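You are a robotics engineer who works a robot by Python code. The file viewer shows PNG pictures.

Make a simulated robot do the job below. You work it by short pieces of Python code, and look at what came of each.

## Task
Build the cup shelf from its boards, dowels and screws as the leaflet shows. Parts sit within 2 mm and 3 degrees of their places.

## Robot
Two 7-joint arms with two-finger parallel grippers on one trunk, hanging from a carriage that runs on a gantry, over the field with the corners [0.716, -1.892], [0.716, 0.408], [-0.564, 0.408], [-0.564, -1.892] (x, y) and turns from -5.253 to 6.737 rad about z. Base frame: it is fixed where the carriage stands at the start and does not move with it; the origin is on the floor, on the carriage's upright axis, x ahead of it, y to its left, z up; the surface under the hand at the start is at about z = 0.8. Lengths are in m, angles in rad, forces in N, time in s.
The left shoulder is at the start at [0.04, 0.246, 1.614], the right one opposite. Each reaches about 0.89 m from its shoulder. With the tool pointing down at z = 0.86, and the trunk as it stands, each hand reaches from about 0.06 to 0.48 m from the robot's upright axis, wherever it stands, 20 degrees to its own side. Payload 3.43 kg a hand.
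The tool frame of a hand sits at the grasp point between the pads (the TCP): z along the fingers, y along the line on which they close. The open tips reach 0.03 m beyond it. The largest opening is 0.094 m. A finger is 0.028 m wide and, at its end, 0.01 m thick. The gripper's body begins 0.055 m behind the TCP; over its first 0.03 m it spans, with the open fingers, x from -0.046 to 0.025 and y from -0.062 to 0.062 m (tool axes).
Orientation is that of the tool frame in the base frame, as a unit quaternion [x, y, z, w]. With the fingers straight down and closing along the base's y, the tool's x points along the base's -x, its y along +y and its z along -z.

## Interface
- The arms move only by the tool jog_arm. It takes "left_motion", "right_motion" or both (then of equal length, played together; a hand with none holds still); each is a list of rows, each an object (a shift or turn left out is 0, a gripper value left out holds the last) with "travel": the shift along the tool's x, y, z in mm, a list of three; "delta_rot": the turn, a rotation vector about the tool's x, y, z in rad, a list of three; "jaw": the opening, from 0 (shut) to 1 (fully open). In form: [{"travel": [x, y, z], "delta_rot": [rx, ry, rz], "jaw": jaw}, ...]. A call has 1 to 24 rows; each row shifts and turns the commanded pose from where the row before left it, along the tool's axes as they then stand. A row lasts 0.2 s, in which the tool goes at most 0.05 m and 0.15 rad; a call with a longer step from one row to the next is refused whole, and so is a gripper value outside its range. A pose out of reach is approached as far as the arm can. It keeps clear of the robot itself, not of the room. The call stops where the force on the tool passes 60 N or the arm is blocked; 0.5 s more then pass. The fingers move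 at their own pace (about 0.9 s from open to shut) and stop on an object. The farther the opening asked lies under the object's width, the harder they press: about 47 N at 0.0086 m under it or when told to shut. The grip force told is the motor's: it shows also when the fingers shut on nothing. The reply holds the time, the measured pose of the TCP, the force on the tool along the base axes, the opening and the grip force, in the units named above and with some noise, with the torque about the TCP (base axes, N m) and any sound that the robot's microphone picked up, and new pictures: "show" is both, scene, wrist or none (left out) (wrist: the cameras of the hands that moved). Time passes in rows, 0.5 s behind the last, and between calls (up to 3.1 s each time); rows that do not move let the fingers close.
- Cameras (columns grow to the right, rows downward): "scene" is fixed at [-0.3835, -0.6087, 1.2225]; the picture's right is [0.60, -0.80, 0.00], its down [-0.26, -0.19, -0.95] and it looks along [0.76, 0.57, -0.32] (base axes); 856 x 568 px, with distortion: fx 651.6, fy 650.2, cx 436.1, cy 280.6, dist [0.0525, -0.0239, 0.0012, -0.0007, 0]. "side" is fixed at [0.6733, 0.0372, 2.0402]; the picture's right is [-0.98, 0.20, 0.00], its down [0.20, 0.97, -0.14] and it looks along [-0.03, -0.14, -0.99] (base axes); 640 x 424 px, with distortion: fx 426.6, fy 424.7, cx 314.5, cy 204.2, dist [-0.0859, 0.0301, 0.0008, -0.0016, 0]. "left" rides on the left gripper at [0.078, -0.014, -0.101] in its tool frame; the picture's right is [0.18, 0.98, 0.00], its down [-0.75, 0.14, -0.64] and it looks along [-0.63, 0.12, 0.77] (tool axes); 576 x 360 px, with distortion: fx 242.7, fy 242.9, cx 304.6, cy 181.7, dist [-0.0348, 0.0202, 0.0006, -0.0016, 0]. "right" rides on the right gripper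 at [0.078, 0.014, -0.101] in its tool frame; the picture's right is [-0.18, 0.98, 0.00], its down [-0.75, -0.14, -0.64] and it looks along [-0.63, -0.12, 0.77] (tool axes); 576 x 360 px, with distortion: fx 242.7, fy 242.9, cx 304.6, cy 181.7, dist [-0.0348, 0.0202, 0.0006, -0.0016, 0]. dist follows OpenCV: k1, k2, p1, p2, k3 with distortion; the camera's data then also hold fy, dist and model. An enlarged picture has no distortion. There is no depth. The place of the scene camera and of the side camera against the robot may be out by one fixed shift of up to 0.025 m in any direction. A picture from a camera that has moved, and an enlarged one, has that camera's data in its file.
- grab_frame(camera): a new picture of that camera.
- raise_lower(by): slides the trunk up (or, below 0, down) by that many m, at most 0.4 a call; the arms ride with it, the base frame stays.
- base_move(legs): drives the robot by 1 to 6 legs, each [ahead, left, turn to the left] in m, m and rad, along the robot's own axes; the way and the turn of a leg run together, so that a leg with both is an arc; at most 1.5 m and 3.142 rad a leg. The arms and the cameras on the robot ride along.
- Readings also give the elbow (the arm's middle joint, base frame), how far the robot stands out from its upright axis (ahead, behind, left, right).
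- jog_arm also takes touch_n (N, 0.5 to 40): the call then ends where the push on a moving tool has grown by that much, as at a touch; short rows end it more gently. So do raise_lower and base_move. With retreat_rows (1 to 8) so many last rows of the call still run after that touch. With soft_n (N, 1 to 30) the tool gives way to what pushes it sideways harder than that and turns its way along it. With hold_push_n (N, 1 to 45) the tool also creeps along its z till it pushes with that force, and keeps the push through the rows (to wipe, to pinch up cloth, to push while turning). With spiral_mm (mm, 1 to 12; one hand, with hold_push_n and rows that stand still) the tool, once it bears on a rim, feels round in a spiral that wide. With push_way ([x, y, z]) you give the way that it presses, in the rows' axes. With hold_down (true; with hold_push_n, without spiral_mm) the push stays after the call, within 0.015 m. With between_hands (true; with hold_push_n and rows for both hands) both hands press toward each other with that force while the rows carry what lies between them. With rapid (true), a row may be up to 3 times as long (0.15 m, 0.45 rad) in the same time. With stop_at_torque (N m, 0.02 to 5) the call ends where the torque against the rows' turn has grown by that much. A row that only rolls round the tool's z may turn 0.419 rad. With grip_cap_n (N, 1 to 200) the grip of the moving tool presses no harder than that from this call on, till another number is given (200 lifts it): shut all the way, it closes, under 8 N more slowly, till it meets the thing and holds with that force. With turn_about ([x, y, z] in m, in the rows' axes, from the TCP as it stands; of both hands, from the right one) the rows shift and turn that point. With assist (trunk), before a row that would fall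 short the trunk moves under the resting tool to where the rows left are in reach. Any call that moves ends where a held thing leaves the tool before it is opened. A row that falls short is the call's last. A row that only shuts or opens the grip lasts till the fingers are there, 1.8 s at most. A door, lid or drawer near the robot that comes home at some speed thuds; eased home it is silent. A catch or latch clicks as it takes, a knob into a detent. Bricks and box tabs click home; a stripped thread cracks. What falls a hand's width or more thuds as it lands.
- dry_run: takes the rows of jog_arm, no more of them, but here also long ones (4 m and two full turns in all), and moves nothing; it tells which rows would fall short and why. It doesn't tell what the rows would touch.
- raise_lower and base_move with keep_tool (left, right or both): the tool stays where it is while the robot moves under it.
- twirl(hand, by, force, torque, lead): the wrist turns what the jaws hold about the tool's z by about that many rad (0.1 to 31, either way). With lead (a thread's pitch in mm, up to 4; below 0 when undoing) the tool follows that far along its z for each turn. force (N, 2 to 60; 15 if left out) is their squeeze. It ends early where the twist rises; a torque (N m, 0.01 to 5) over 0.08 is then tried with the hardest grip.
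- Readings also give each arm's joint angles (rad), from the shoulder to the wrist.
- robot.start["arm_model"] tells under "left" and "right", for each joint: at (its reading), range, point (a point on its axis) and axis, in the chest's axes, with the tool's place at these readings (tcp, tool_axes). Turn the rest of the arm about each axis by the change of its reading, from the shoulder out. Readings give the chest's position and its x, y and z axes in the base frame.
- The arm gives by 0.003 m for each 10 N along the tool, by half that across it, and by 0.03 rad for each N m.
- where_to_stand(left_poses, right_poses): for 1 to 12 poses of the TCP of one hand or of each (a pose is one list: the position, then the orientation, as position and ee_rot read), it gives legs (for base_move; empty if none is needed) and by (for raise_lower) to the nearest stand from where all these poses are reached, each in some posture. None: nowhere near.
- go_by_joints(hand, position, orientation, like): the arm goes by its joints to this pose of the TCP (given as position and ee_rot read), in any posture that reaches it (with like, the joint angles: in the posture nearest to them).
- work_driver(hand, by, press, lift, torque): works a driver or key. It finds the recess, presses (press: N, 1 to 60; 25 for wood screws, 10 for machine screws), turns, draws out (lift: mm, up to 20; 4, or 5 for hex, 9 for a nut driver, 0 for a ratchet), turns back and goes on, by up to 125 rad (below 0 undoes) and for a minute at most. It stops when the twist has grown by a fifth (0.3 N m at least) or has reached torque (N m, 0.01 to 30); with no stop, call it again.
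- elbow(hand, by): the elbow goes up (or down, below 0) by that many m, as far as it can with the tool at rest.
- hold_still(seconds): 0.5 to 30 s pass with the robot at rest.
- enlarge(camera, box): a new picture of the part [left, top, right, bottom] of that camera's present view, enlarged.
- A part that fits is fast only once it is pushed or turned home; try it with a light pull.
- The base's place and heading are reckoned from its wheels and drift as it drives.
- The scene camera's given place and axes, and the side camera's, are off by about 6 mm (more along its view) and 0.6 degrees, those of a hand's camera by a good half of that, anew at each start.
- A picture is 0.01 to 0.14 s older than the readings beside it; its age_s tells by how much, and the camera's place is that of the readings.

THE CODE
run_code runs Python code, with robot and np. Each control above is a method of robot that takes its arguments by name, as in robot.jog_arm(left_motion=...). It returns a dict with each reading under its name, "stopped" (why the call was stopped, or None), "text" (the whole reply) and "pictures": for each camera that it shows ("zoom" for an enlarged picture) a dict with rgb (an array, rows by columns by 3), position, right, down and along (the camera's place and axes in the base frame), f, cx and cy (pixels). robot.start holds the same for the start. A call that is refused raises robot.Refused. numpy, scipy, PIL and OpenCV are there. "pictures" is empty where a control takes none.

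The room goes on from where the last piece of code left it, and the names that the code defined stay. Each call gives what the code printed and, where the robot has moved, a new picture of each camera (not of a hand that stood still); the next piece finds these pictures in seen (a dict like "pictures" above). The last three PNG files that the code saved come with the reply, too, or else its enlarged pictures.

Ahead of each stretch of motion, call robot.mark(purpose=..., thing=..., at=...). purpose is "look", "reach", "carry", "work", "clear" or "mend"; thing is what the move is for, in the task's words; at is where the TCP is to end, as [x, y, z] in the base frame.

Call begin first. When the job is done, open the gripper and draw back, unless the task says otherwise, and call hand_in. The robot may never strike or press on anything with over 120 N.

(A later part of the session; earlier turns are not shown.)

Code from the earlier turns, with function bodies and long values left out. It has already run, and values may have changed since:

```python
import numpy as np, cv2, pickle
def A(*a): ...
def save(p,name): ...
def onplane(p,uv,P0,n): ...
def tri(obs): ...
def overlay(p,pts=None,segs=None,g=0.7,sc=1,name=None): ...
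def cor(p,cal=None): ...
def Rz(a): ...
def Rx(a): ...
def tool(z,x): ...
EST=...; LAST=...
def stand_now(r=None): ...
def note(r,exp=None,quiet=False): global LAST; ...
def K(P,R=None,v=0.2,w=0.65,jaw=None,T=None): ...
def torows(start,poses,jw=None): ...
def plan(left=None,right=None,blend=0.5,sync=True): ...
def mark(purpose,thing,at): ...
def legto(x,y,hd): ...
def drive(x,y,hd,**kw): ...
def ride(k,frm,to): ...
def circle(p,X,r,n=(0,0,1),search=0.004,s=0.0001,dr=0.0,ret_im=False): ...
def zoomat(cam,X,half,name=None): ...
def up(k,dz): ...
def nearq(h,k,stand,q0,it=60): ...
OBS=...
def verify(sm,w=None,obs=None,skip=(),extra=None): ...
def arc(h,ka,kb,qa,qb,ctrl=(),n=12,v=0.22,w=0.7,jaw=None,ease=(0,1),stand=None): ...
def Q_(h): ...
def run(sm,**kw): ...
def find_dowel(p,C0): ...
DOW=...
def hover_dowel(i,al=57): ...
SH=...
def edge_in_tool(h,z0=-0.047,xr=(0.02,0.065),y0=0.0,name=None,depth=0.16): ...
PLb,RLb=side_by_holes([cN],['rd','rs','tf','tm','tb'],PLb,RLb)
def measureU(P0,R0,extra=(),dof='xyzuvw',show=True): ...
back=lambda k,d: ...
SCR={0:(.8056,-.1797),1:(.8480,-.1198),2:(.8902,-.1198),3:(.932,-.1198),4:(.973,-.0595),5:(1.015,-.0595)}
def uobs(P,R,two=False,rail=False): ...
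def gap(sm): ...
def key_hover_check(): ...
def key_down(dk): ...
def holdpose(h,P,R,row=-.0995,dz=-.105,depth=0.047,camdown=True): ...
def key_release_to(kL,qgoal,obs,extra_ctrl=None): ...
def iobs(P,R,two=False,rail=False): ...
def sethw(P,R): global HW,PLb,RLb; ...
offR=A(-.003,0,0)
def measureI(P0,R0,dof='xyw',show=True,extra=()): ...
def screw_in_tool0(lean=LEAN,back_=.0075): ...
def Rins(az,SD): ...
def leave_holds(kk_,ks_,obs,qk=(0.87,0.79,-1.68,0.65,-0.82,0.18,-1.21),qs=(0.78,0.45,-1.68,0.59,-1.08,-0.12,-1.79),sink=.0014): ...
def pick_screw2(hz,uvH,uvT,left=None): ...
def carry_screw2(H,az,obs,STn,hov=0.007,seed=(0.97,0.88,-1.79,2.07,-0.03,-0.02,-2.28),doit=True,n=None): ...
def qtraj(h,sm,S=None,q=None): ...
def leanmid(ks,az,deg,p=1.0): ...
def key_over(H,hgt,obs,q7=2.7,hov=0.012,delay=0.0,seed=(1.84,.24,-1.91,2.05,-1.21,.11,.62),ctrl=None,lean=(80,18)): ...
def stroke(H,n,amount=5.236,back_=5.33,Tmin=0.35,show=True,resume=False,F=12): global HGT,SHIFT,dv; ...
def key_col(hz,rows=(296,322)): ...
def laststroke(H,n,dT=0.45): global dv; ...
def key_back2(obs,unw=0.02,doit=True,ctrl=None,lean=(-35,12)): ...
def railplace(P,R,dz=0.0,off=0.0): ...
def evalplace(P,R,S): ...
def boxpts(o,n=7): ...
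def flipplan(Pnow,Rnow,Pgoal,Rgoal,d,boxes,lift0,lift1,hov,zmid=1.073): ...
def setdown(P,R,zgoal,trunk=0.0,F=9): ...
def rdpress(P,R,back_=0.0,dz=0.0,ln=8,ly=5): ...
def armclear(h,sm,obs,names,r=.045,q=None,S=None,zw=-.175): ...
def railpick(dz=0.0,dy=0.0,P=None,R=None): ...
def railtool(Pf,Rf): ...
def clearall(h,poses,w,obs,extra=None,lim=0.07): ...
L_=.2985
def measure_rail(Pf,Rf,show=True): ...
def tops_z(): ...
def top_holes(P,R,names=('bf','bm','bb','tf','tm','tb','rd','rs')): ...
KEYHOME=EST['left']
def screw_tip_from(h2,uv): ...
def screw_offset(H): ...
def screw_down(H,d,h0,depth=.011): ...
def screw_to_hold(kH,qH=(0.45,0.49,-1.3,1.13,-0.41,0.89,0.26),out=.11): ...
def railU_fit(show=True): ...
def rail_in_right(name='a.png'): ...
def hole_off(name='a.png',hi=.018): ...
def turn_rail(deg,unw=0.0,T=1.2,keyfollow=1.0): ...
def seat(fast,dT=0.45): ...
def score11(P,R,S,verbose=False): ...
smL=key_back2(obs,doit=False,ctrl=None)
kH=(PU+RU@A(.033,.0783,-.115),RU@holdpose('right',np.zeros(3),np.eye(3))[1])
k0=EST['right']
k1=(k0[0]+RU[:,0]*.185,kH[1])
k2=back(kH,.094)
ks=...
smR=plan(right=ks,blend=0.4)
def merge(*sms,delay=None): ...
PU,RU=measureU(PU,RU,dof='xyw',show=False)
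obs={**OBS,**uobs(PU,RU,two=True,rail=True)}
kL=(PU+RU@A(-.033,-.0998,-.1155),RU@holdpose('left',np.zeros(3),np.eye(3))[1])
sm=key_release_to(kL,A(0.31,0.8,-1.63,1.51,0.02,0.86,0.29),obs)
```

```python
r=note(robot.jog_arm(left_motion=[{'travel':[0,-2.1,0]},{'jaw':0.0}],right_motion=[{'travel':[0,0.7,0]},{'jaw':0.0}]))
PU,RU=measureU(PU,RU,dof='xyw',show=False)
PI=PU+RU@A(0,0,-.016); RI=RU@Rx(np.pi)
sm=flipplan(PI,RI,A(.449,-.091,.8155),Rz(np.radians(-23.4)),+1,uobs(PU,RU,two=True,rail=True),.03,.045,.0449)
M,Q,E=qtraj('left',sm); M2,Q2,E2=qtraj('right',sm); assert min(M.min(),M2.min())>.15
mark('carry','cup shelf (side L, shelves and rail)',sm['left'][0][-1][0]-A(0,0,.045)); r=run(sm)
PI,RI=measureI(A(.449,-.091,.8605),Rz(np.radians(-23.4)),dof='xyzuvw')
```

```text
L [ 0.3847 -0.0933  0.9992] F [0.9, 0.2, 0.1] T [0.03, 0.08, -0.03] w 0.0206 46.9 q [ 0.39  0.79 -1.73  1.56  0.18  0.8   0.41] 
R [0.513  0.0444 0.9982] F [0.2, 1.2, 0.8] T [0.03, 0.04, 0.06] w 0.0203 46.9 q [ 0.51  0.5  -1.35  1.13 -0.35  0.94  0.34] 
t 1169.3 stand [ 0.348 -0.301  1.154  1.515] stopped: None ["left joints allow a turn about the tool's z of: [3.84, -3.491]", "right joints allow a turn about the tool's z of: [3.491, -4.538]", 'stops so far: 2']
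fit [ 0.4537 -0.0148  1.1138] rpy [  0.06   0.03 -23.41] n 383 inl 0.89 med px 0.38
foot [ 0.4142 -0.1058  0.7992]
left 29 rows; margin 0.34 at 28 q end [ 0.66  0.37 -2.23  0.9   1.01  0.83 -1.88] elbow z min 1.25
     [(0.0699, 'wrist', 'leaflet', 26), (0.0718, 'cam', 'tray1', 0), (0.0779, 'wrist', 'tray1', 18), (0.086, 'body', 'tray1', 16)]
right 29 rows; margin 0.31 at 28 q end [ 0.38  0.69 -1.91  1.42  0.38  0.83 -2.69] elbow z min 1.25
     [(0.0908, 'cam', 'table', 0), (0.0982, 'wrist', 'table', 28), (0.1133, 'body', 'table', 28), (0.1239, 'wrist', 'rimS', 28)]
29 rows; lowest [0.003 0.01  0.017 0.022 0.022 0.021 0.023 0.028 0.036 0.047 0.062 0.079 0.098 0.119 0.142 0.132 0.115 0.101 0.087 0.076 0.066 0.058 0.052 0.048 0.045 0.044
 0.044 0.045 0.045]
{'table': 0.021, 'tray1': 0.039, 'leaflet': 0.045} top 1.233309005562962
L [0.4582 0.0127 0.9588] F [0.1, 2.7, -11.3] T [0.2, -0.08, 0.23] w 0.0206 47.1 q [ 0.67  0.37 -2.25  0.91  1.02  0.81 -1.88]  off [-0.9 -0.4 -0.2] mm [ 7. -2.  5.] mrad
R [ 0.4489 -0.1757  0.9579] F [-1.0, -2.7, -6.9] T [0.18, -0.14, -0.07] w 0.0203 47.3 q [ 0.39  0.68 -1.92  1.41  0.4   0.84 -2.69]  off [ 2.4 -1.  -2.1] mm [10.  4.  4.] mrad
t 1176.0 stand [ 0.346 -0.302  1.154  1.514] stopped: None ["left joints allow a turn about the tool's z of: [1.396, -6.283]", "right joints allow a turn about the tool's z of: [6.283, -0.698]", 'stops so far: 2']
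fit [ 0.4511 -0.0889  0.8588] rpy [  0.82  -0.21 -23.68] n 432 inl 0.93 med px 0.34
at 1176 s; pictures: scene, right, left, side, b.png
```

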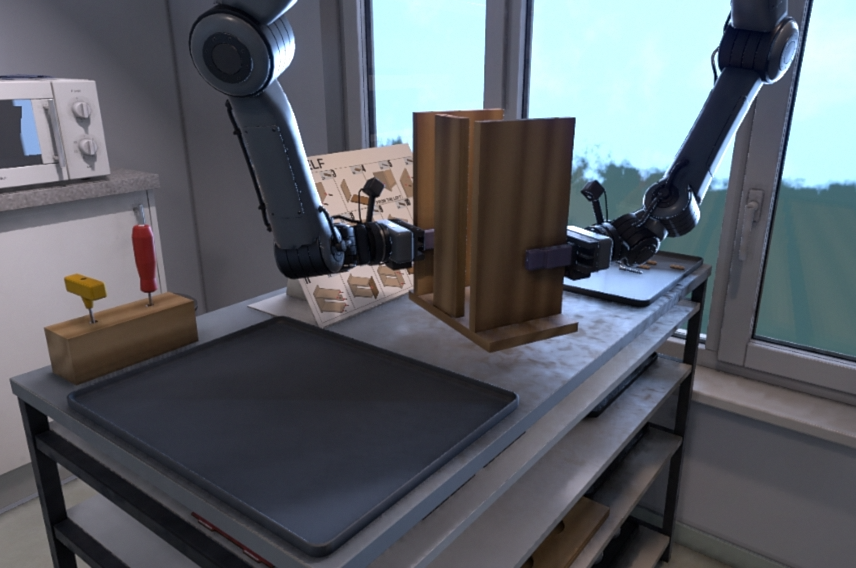

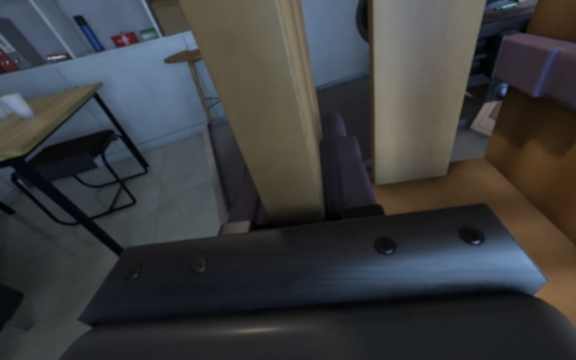

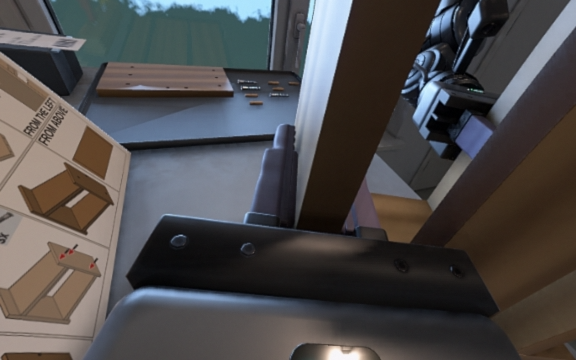

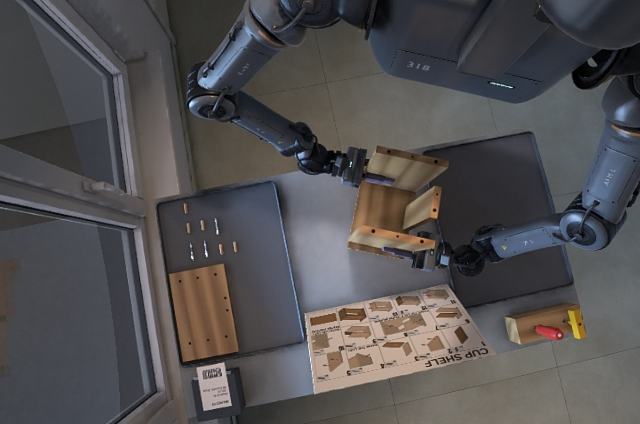

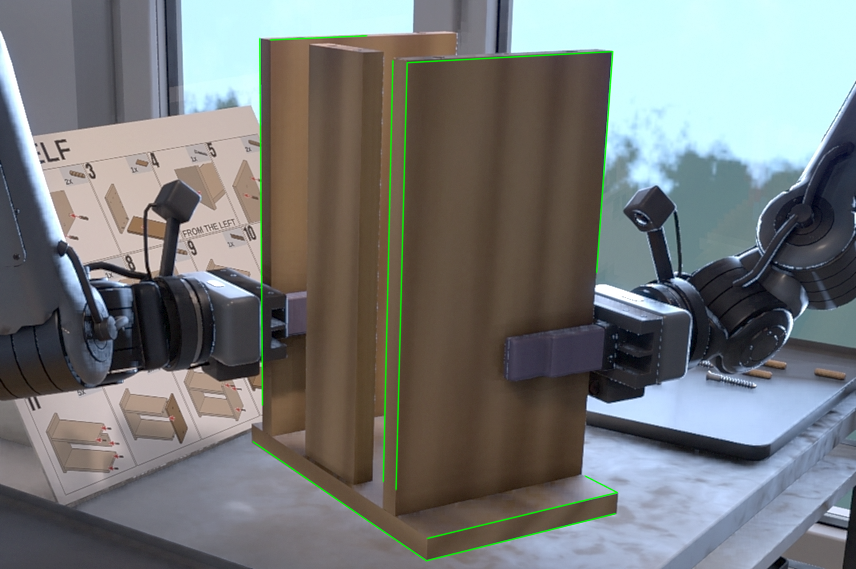

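```python
PI,RI=setdown(PI,RI,.8155,trunk=-.022)
PI,RI=measureI(PI,RI,dof='xyzuvw',show=False); sethw(PI,RI)
S=np.array([(x,y,np.radians(h),1.492) for x in np.arange(.43,.60,.02) for y in np.arange(-.56,-.43,.02) for h in (72,78,84,90,96)])
o=score11(PLb,RLb,S); m=o.min(0); j=np.argsort(-m)[:6]; print([(np.round(S[i]*A(1,1,180/np.pi,1),2).tolist(),round(m[i],2),int(o[:,i].argmin())) for i in j])
_=score11(PLb,RLb,S[j[:1]],True)
```

```text
L [0.4578 0.0123 0.9372] F [0.9, 2.0, -11.6] T [0.29, -0.16, 0.19] w 0.0206 46.9 q [ 0.67  0.37 -2.24  0.91  1.02  0.81 -1.89]  off [-0.8 -0.8  0.9] mm [ 2.  1. -2.] mrad
R [ 0.4481 -0.1738  0.9357] F [-0.7, -1.0, -5.9] T [0.29, -0.07, -0.06] w 0.0203 47.3 q [ 0.4   0.68 -1.94  1.41  0.43  0.84 -2.67]  off [-0.8  1.9 -0.2] mm [-1.  0. -1.] mrad
t 1177.0 stand [ 0.347 -0.301  1.154  1.492] stopped: None ['stops so far: 2']
L [0.4589 0.013  0.9141] F [-0.3, 3.0, -10.4] T [-0.12, -0.96, -0.04] w 0.0206 46.9 q [ 0.56  0.31 -2.11  0.72  1.    0.94 -1.86]  off [1.1 0.7 8.4] mm [ 0. -6. -2.] mrad
R [ 0.4465 -0.1754  0.9153] F [0.3, -2.6, -6.8] T [0.4, 0.76, -0.02] w 0.0203 46.8 q [ 0.35  0.63 -1.92  1.3   0.44  0.89 -2.65]  off [-1.6 -1.6  8.9] mm [ 4. -6. -3.] mrad
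t 1179.7 stand [ 0.347 -0.301  1.154  1.492] stopped: stopped in row 10 (right hand): the force on the tool changed by as much as was asked; the commanded pose now lies on the row's line, as far along as the tool got ["left joints allow a turn about the tool's z of: [1.571, -6.283]", "right joints allow a turn about the tool's z of: [6.283, -0.873]", 'stops so far: 2', "stopped in row 10 (right hand): the force on the tool changed by as much as was asked; the commanded pose now lies on the row's line, as far along as the tool got"]
went -0.021774999999999878 of -0.021465372294987795
fit [ 0.4495 -0.0912  0.8151] rpy [  0.1   -0.21 -23.78] n 431 inl 0.93 med px 0.28
[([0.51, -0.52, 84.0, 1.49], np.float64(0.24), 11), ([0.47, -0.54, 78.0, 1.49], np.float64(0.24), 11), ([0.51, -0.5, 84.0, 1.49], np.float64(0.24), 11), ([0.47, -0.52, 78.0, 1.49], np.float64(0.24), 11), ([0.55, -0.5, 90.0, 1.49], np.float64(0.23), 5), ([0.45, -0.5, 78.0, 1.49], np.float64(0.23), 5)]
pick 4 [0.64] [ 0.06  0.91 -1.44  1.04  0.81  0.06 -1.78]
pick 6 [0.58] [ 0.18  0.86 -1.43  0.98  0.7   0.06 -1.77]
pick 8 [0.68] [ 0.29  0.7  -1.44  1.08  0.61 -0.17 -1.92]
pick 9 [0.62] [ 0.3   0.73 -1.43  1.02  0.58 -0.09 -1.87]
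 in bf 100 [0.07] [ 1.24  0.28 -1.49  1.83 -1.39 -0.85  2.7 ]
 in bf 130 [0.38] [ 1.13  0.5  -1.35  1.88 -1.09 -0.61  1.84]
 in bf 160 [0.43] [ 1.2   0.54 -1.39  1.72 -1.03 -0.18  1.26]
 press bf [0.24] [ 1.71  0.14 -1.99  1.48 -1.19  0.18 -0.13]
 in bb 100 [0.08] [ 1.08 -0.01 -1.26  1.44 -1.39 -1.03  2.42]
 in bb 130 [0.29] [ 1.15  0.19 -1.35  1.56 -1.08 -0.63  1.79]
 in bb 160 [0.33] [ 1.24  0.23 -1.41  1.41 -1.02 -0.19  1.25]
 press bb [0.28] [ 1.73  0.35 -2.02  1.5  -1.19  0.17 -0.32]
 in tf 100 [0.07] [ 0.07 -0.03 -0.86  2.15 -1.06 -1.89  1.56]
 in tf 130 [0.13] [ 1.25  0.23 -1.65  2.22 -1.34 -0.86  2.6 ]
 in tf 160 [0.34] [ 1.11  0.46 -1.46  2.17 -1.1  -0.54  1.67]
 press tf [0.26] [ 1.74  0.37 -1.97  2.19 -1.2  -0.06  0.31]
 in tb 100 [-0.06] [ 0.37 -0.16 -1.08  1.82 -0.81 -1.8   1.6 ]
 in tb 130 [0.1] [ 1.14 -0.   -1.51  1.86 -1.36 -0.88  2.4 ]
 in tb 160 [0.26] [ 1.14  0.16 -1.46  1.85 -1.1  -0.53  1.65]
 press tb [0.24] [ 1.75  0.7  -2.02  2.21 -1.22 -0.08  0.  ]
 in rd 100 [-0.04] [ 1.29 -0.14 -1.57  1.51 -1.43 -0.85  2.85]
 in rd 130 [0.21] [ 1.12  0.11 -1.38  1.66 -1.17 -0.76  1.98]
 in rd 160 [0.29] [ 1.2   0.19 -1.42  1.57 -1.04 -0.33  1.4 ]
 press rd [0.27] [ 1.75  0.54 -2.01  1.81 -1.2   0.07 -0.22]
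at 1180 s; pictures: scene, right, left, side, 1630_zoom.png, 1632_zoom.png
```

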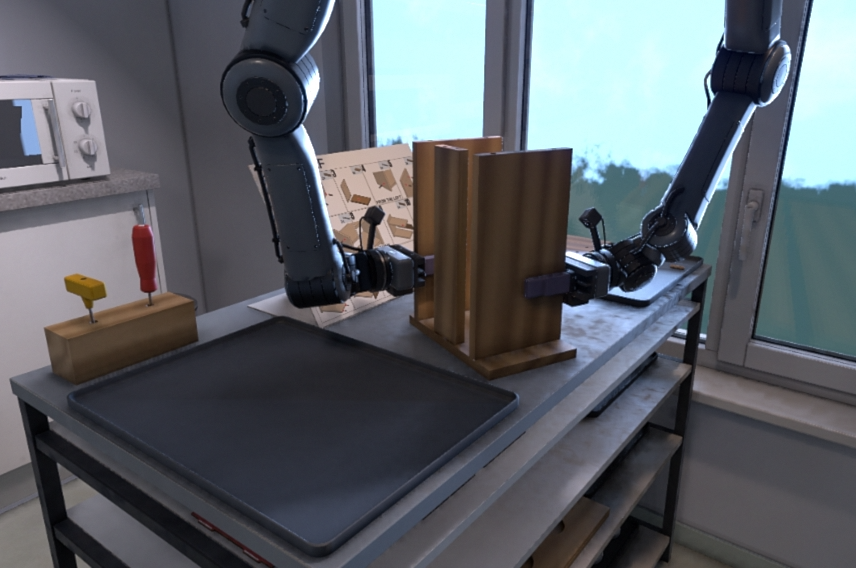

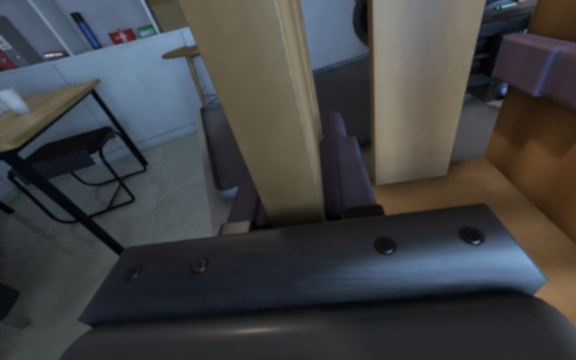

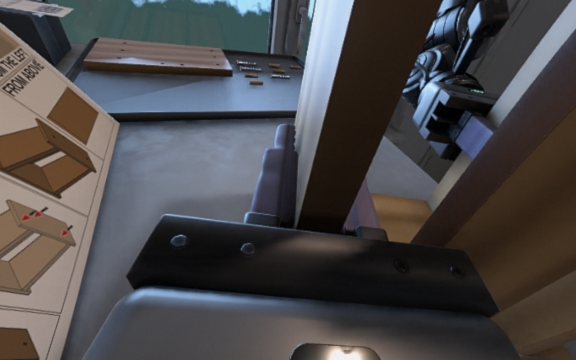

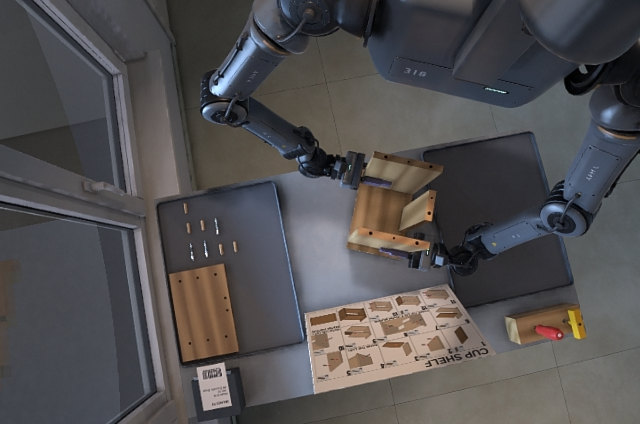

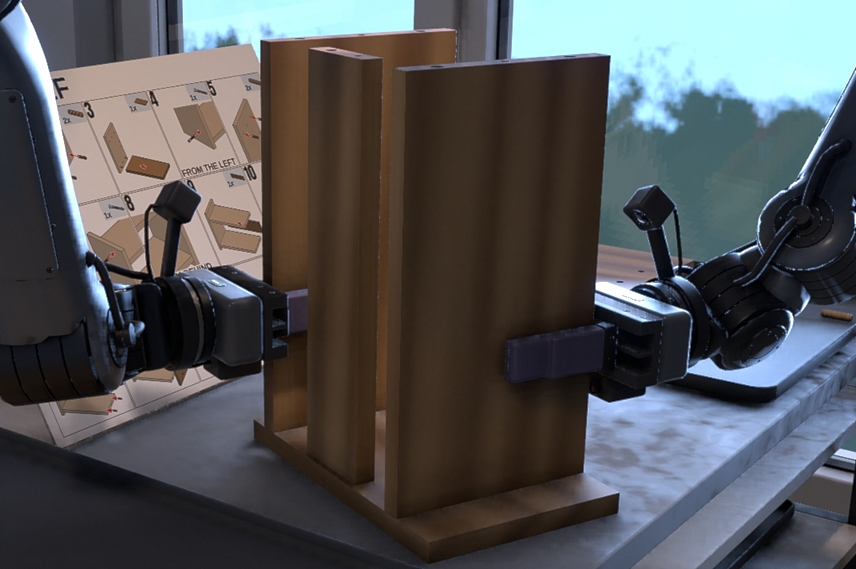

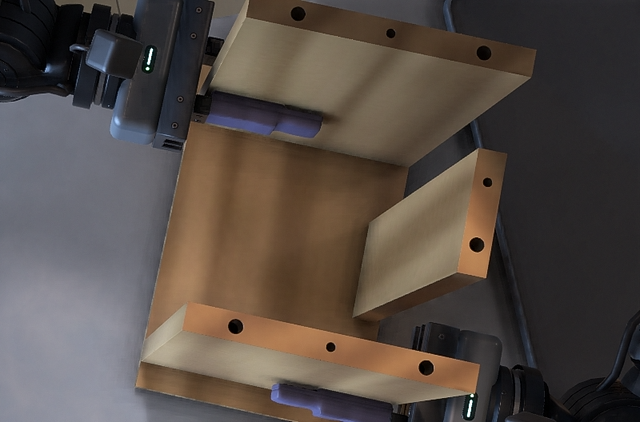

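```python
mark('clear','cup shelf',EST['left'][0]-RLb[:,0]*.09)
dl=EST['left'][1].T@A(0,0,-1.7); dr=EST['right'][1].T@A(0,0,-1.1)
r=note(robot.jog_arm(left_motion=[{'travel':dl.tolist()},{'jaw':0.42},{}],right_motion=[{'travel':dr.tolist()},{'jaw':0.42},{}]))
PI,RI=measureI(PLb,RLb,show=False); sethw(PI,RI); obs={**OBS,**iobs(PLb,RLb,two=True,rail=True)}
ST11=(.50,-.51,np.radians(83),1.492); s0=stand_now()
RPL=tool(A(0,0,-1.),RLb[:,1]); kLW=(PLb+RLb@A(-.21,.03,L_+.085),RPL)
kD=up(hover_dowel(8),.02)
kl1=ride(kLW,ST11,s0); kr1=ride(kD,ST11,s0); print(kl1[0],kr1[0])
kb=back(EST['left'],.09); qb=nearq('left',kb,s0,Q_('left'))[0]; qw=nearq('left',kl1,s0,(1.6,.6,-2.0,1.9,-1.1,.07,-.7))[0]; print(qw)
kl=[K(kb,v=0.13)]+arc('left',kb,kl1,qb,qw,ctrl=[kb[0]+RLb@A(-.10,-.03,.05),kl1[0]+A(0,0,-.10)],w=0.65,jaw=0.0)
kb=back(EST['right'],.09); qb=nearq('right',kb,s0,Q_('right'))[0]; qd=nearq('right',kr1,s0,(0.29,0.7,-1.44,1.08,0.61,-0.17,-1.92))[0]
kr=[K(kb,v=0.13)]+arc('right',kb,kr1,qb,qd,ctrl=[kb[0]+A(.08,-.03,.02),kr1[0]+A(-.06,-.02,.06)],w=0.65,jaw=0.24)
sm=plan(left=kl,right=kr,sync=False); verify(sm,w={'left':.04,'right':.04},obs=obs); print(clearall('left',sm['left'][0][5:],.04,obs),clearall('right',sm['right'][0][5:],.04,obs))
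for h,k,w in (('left',kl1,.002),('right',kr1,.024)):
    ps=[ride(k,s0,tuple(np.array(s0)+(np.array(ST11)-np.array(s0))*u)) for u in np.linspace(0,1,12)]; print(h,'in the drive',clearall(h,ps,w,obs,lim=.1))
```

```text
L [0.4592 0.0122 0.9125] F [0.2, -0.2, -0.4] T [-0.02, 0.01, 0.02] w 0.0393 0.0 q [ 0.56  0.3  -2.11  0.72  1.    0.94 -1.86] 
R [ 0.4481 -0.1746  0.915 ] F [0.0, 0.1, 0.3] T [0.0, -0.01, 0.0] w 0.0393 0.0 q [ 0.35  0.62 -1.91  1.3   0.44  0.89 -2.64] 
t 1180.7 stand [ 0.348 -0.301  1.154  1.492] stopped: None ["left joints allow a turn about the tool's z of: [1.396, -6.283]", "right joints allow a turn about the tool's z of: [6.283, -0.873]", 'stops so far: 2']
fit [ 0.449  -0.0913  0.815 ] rpy [  0.     0.   -23.76] n 438 inl 0.82 med px 0.33
[0.2805 0.2739 1.199 ] [ 0.8358 -0.0213  0.8743]
[ 1.8747  0.7965 -2.1008  1.7368 -1.232   0.1577 -0.9526]
left 23 rows; margin 0.03 at 10 q end [ 2.01  0.73 -2.31  1.76 -1.08  0.24 -0.89] elbow z min 1.2
     [(0.0106, 'tips', 'shelfB', 3), (0.0109, 'fingers', 'shelfB', 0), (0.0136, 'body', 'shelfB', 0), (0.0171, 'body', 'railI', 0)]
right 23 rows; margin 0.37 at 0 q end [ 0.26  0.83 -1.36  1.31  0.57 -0.22 -2.01] elbow z min 1.22
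     [(0.0088, 'tips', 'shelfT', 3), (0.0097, 'fingers', 'shelfT', 0), (0.0139, 'body', 'shelfT', 0), (0.0467, 'tips', 'table', 17)]
{'tray1': (0.061, 0), 'leaflet': (0.046, 11), 'red': (0.058, 4), 'shelfB': (0.036, 0), 'railI': (0.044, 0)} {'table': (0.047, 12), 'rimW': (0.061, 9), 'sideR': (0.066, 12), 'shelfT': (0.036, 0)}
left in the drive {}
right in the drive {'table': (0.046, 11), 'rimS': (0.081, 11), 'rimW': (0.069, 0), 'sideR': (0.048, 7)}
at 1181 s; pictures: scene, right, left, side, 1636_zoom.png, 1638_zoom.png
```

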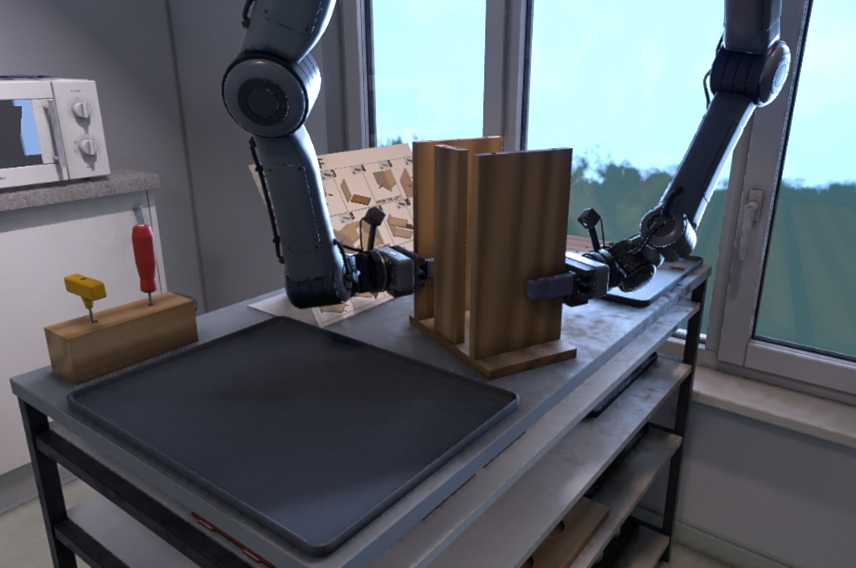

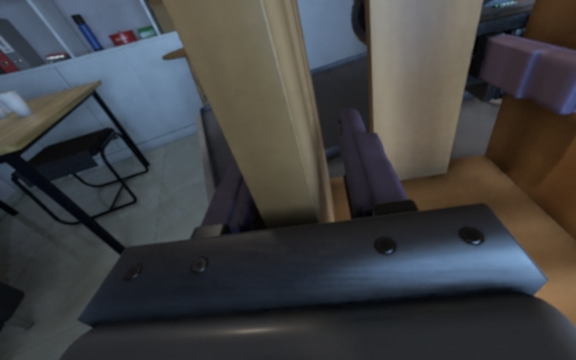

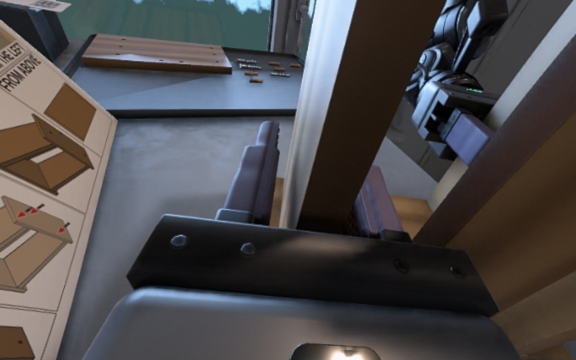

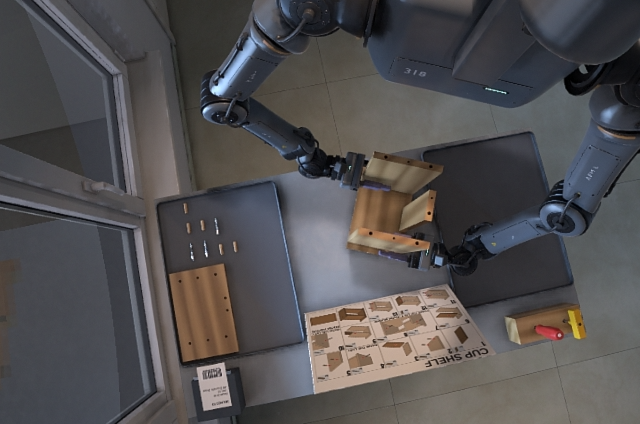

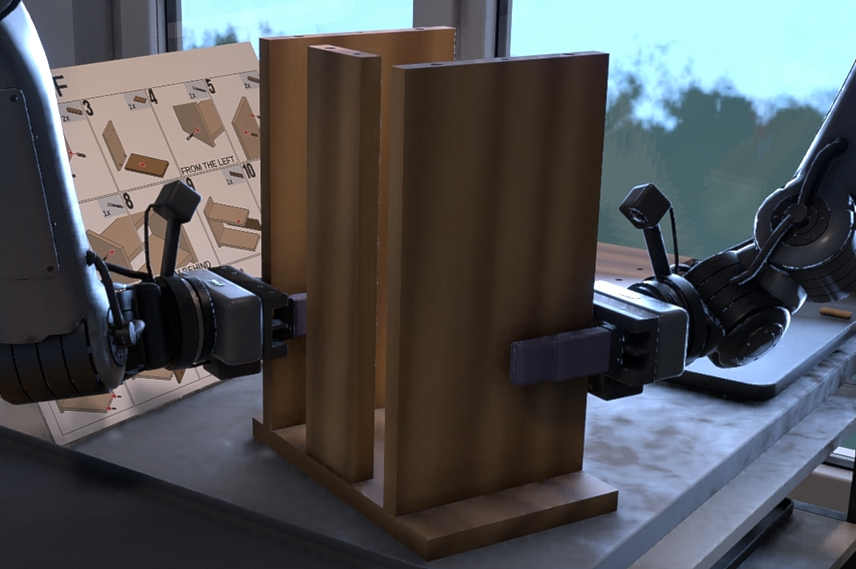

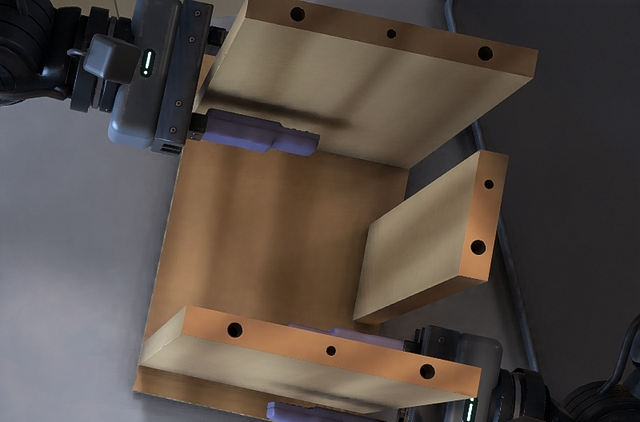

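```python
kLW=(PLb+RLb@A(-.19,-.05,L_+.085),RPL); kl1=ride(kLW,ST11,s0); print(kl1[0])
kb=back(EST['left'],.09); qb=nearq('left',kb,s0,Q_('left'))[0]; qw=nearq('left',kl1,s0,(1.8,.8,-2.0,1.9,-1.1,.07,-.7))[0]
kl=[K(kb,v=0.13)]+arc('left',kb,kl1,qb,qw,ctrl=[kb[0]+RLb@A(-.07,-.03,.06),kl1[0]+A(0.02,-.04,-.10)],w=0.6,jaw=0.0)
sm=plan(left=kl,right=kr,sync=False); verify(sm,w={'left':.04,'right':.04},obs=obs); print(clearall('left',sm['left'][0][5:],.04,obs))
M,Q,E=qtraj('left',sm); print(np.round(Q[M.argmin()],2)); ps=sm['left'][0]; print(robot.dry_run(left_motion=torows(EST['left'],ps[:24]))['text'][:300])
ps=[ride(kl1,s0,tuple(np.array(s0)+(np.array(ST11)-np.array(s0))*u)) for u in np.linspace(0,1,12)]; print('in the drive',clearall('left',ps,.002,obs,lim=.15))
```

```text
[0.2435 0.2001 1.199 ]
left 25 rows; margin 0.05 at 10 q end [ 2.05  0.92 -2.29  2.07 -1.15  0.1  -0.79] elbow z min 1.2
     [(0.0106, 'tips', 'shelfB', 3), (0.0109, 'fingers', 'shelfB', 0), (0.0135, 'body', 'shelfB', 0), (0.0171, 'body', 'railI', 0)]
right 25 rows; margin 0.37 at 0 q end [ 0.26  0.83 -1.36  1.31  0.57 -0.22 -2.01] elbow z min 1.22
     [(0.0088, 'tips', 'shelfT', 3), (0.0097, 'fingers', 'shelfT', 0), (0.0139, 'body', 'shelfT', 0), (0.0467, 'tips', 'table', 17)]
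{'tray1': (0.058, 0), 'leaflet': (0.061, 0), 'shelfB': (0.027, 0), 'railI': (0.035, 0)}
[ 1.2   0.83 -2.51  1.52  0.46  0.76 -1.65]
every row is in reach
in the drive {'leaflet': (0.147, 0), 'shelfT': (0.113, 11), 'railI': (0.117, 11)}
at 1181 s; pictures: scene, side
```

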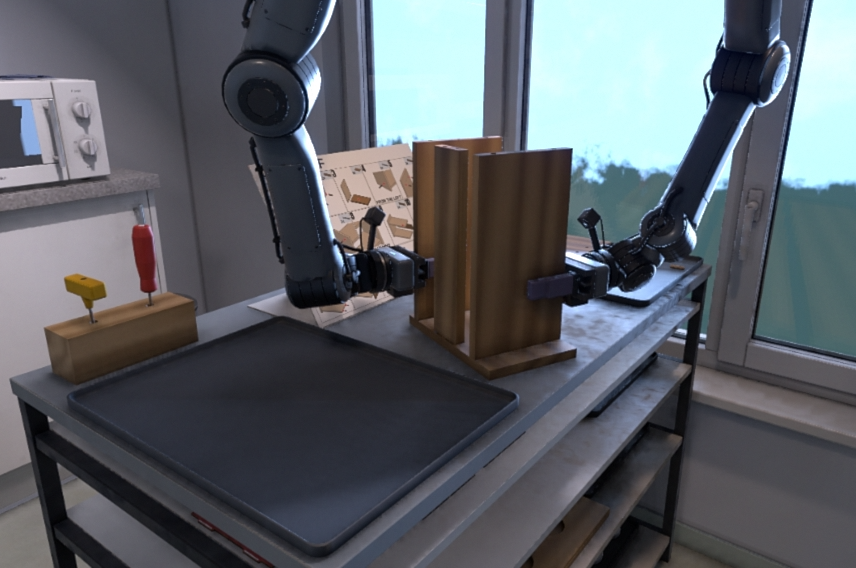

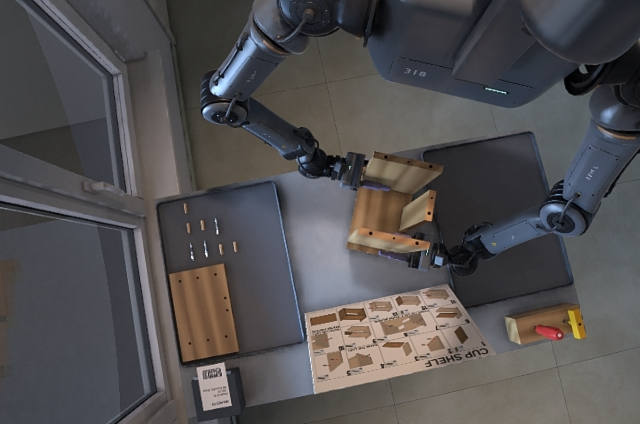

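```python
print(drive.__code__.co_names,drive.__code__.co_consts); assert 'radians' not in drive.__code__.co_names
mark('reach','dowel',hover_dowel(8)[0]-A(0,0,.022)); r=run(sm)
def top_holes(P,R,names=('bf','bm','bb','tf','tm','tb','rd','rs'),name='a.png'):
    sz=zoomat('side',P+A(0,0,L_),0.19); out={}
    for nm in names:
        X=P+R@A(*SH[nm],L_); out[nm]=circle(sz,X,.0025 if nm in('bm','tm','rs') else .004,search=.004)
    for nm in names: print(nm,np.round(R.T@(out[nm]-P)*1e3-A(*SH[nm],L_)*1e3,2)[:2],end='; ')
    overlay(cor(sz),pts=list(out.values()),name=name); return out
TH=top_holes(PLb,RLb)
r=drive(*ST11[:3])
```

```text
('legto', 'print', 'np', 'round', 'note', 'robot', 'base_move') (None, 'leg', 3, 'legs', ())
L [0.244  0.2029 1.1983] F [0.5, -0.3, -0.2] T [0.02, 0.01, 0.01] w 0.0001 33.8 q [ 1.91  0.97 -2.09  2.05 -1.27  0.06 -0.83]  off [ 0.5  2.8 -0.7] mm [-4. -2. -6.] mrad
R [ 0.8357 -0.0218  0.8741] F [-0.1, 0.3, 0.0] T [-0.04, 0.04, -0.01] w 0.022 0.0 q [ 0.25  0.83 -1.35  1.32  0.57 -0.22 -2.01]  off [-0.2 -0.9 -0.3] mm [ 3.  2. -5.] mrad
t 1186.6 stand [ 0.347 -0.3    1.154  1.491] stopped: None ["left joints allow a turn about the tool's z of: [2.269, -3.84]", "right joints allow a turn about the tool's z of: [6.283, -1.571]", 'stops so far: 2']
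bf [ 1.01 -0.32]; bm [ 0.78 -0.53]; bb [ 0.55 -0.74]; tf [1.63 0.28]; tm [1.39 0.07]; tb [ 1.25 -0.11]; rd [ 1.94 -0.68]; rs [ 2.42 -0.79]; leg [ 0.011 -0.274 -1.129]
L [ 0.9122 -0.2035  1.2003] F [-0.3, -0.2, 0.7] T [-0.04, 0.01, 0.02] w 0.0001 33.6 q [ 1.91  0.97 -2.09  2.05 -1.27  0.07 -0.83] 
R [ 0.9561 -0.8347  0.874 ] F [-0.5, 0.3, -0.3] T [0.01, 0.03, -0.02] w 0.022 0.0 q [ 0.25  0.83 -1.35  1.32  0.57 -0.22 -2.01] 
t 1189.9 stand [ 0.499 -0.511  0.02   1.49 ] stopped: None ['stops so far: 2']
at 1190 s; pictures: scene, right, left, side, a.png
```

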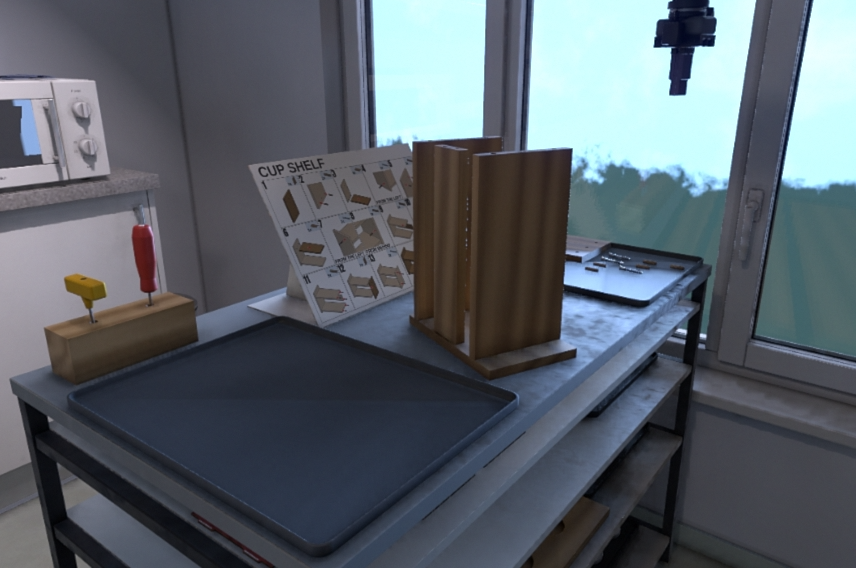

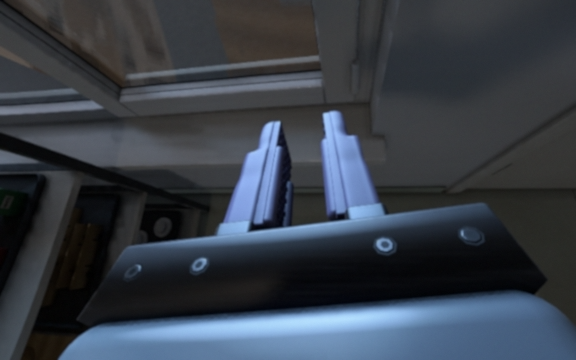

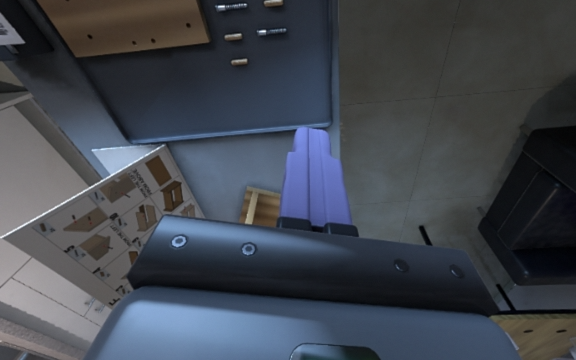

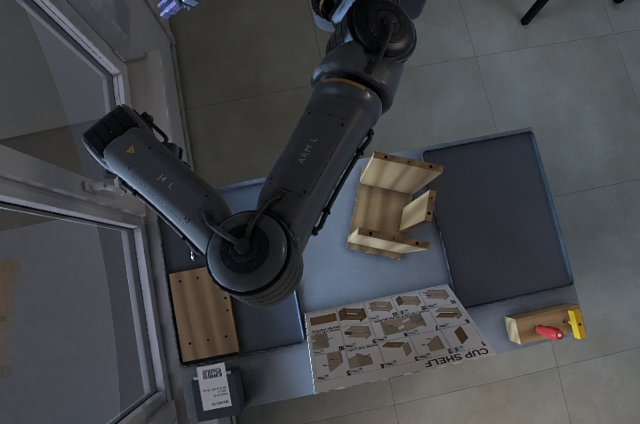

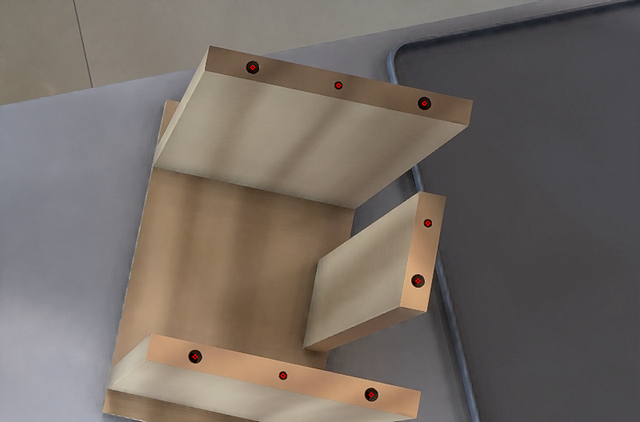

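```python
PI,RI=measureI(PLb,RLb,show=False); print('assembly moved by',(PI-PLb)*1e3)
s1=stand_now(); print(np.round(legto(.5,-.51,83),3))
for h,w in (('left',.002),('right',.024)):
    ps=[ride(EST[h],s1,tuple(np.array(s1)+(np.array(ST11)-np.array(s1))*u)) for u in np.linspace(0,1,25)]; print(h,'in the turn',clearall(h,ps,w,obs,lim=.12),np.round(ps[-1][0],3))
cz=zoomat('scene',A(.95,-.1,.81),0.13); overlay(cor(cz),pts=[A(*DOW[i],.8077) for i in (4,5,6,8,9)]+[A(*SCR[i],.8087) for i in (3,4,5)],name='a.png')
```

```text
fit [ 0.449  -0.0913  0.815 ] rpy [  0.     0.   -23.76] n 437 inl 0.8 med px 0.35
assembly moved by [-0.0212  0.0013  0.    ]
[0.002 0.    1.429]
left in the turn {'shelfB': (0.058, 14), 'shelfT': (0.101, 22), 'railI': (0.058, 19)} [ 0.254 -0.057  1.202]
right in the turn {'table': (0.048, 18), 'rimS': (0.032, 18), 'rimW': (0.108, 24), 'sideR': (0.064, 24), 'window': (0.082, 10)} [ 0.885 -0.103  0.876]
at 1190 s; pictures: a.png
```

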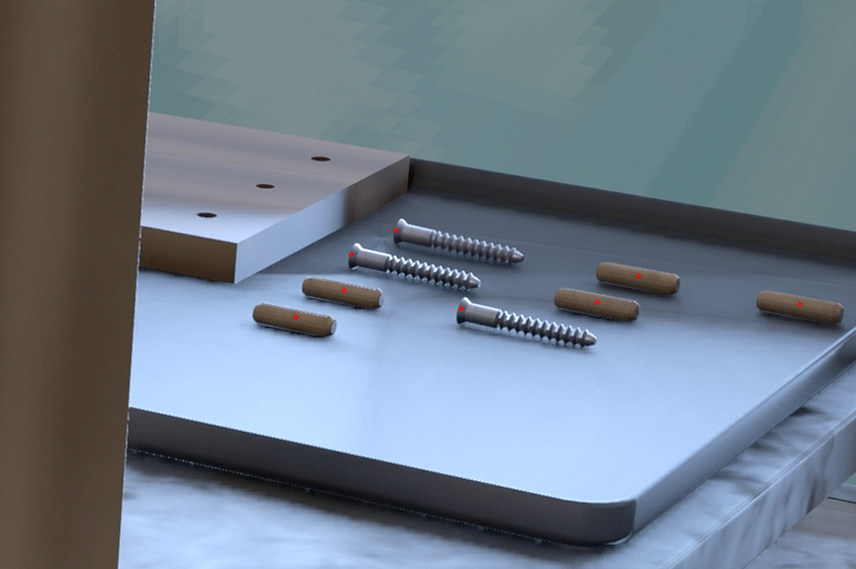

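```python
sc_=cor(robot.grab_frame(camera='scene')['pictures']['scene']); sd_=cor(robot.grab_frame(camera='side')['pictures']['side'])
for a,b in (((745,238),(105,187)),((753,200),(85,185))):
    try: print(tri([(sc_,a),(sd_,b)]))
    except Exception as e: print(e)
for x in (1.16,1.2,1.24): print(x,onplane(sc_,(745,238),A(x,0,0),A(1,0,0)),onplane(sd_,(105,187),A(x,0,0),A(1,0,0)))
print(LAST['right_elbow'],LAST['left_elbow'],LAST['stands out'])
```

```text
Traceback (most recent call last):
  File "code305", line 1, in <module>
    sc_=cor(robot.grab_frame(camera='scene')['pictures']['scene']); sd_=cor(robot.grab_frame(camera='side')['pictures']['side'])
  File "code14", line 37, in cor
    c=(cal or CAL)[p['cam']]; R=camR(p); q=dict(p)
                   ~^^^^^^^
KeyError: 'cam'
at 1190 s; pictures: none, as the robot has not moved
```

```python
sc_=cor({**robot.grab_frame(camera='scene')['pictures']['scene'],'cam':'scene'}); sd_=cor({**robot.grab_frame(camera='side')['pictures']['side'],'cam':'side'})
for x in (1.12,1.16,1.2,1.24): print(x,onplane(sc_,(745,238),A(x,0,0),A(1,0,0)),onplane(sd_,(112,187),A(x,0,0),A(1,0,0)),onplane(sd_,(90,185),A(x,0,0),A(1,0,0)))
print(LAST['right_elbow'],LAST['left_elbow'],LAST['stands out'])
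```

```text
1.12 [ 1.12   -0.319   0.8668] [ 1.12   -0.258   1.0447] [ 1.12   -0.2424  1.1525]
1.16 [ 1.16   -0.311   0.8572] [ 1.16   -0.2829  0.9554] [ 1.16   -0.2659  1.0727]
1.2 [ 1.2    -0.3031  0.8476] [ 1.2    -0.3078  0.866 ] [ 1.2    -0.2894  0.993 ]
1.24 [ 1.24   -0.2951  0.838 ] [ 1.24   -0.3327  0.7767] [ 1.24   -0.313   0.9132]
[0.6195, -0.9833, 1.2507] [0.7313, 0.0025, 1.548] [0.522, 0.094, 0.59, 0.55]
at 1190 s; pictures: none, as the robot has not moved
```

```python
mark('mend','dowel',hover_dowel(8)[0]+A(0,0,.02)); r=drive(.50,-.51,83)
PI,RI=measureI(PLb,RLb,show=False); print((PI-PLb)*1e3)
hz=zoomat('right',A(*DOW[8],.8077)+offR,0.05); C,d,im=find_dowel(hz,A(*DOW[8],.8077)+offR); save(im,'a.png')
```

```text
leg [0.002 0.    1.429]
L [ 0.2579 -0.0546  1.1983] F [-1.3, 0.3, -0.5] T [0.02, -0.01, -0.02] w 0.0001 33.6 q [ 1.91  0.97 -2.09  2.05 -1.27  0.07 -0.83] 
R [ 0.8893 -0.1053  0.8737] F [-0.3, -0.7, -0.8] T [-0.02, -0.01, 0.01] w 0.022 0.0 q [ 0.25  0.83 -1.35  1.32  0.57 -0.22 -2.01] 
t 1193.6 stand [ 0.5   -0.51   1.44   1.491] stopped: None ['stops so far: 2']
fit [ 0.449  -0.0913  0.815 ] rpy [  0.     0.   -23.76] n 434 inl 0.82 med px 0.36
[-0.0444  0.0093  0.    ]
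dowel [ 0.8853 -0.0755  0.8077] yaw -0.2 l,r [0.0299 0.0043] med px 0.3
at 1194 s; pictures: scene, right, left, side, a.png
```

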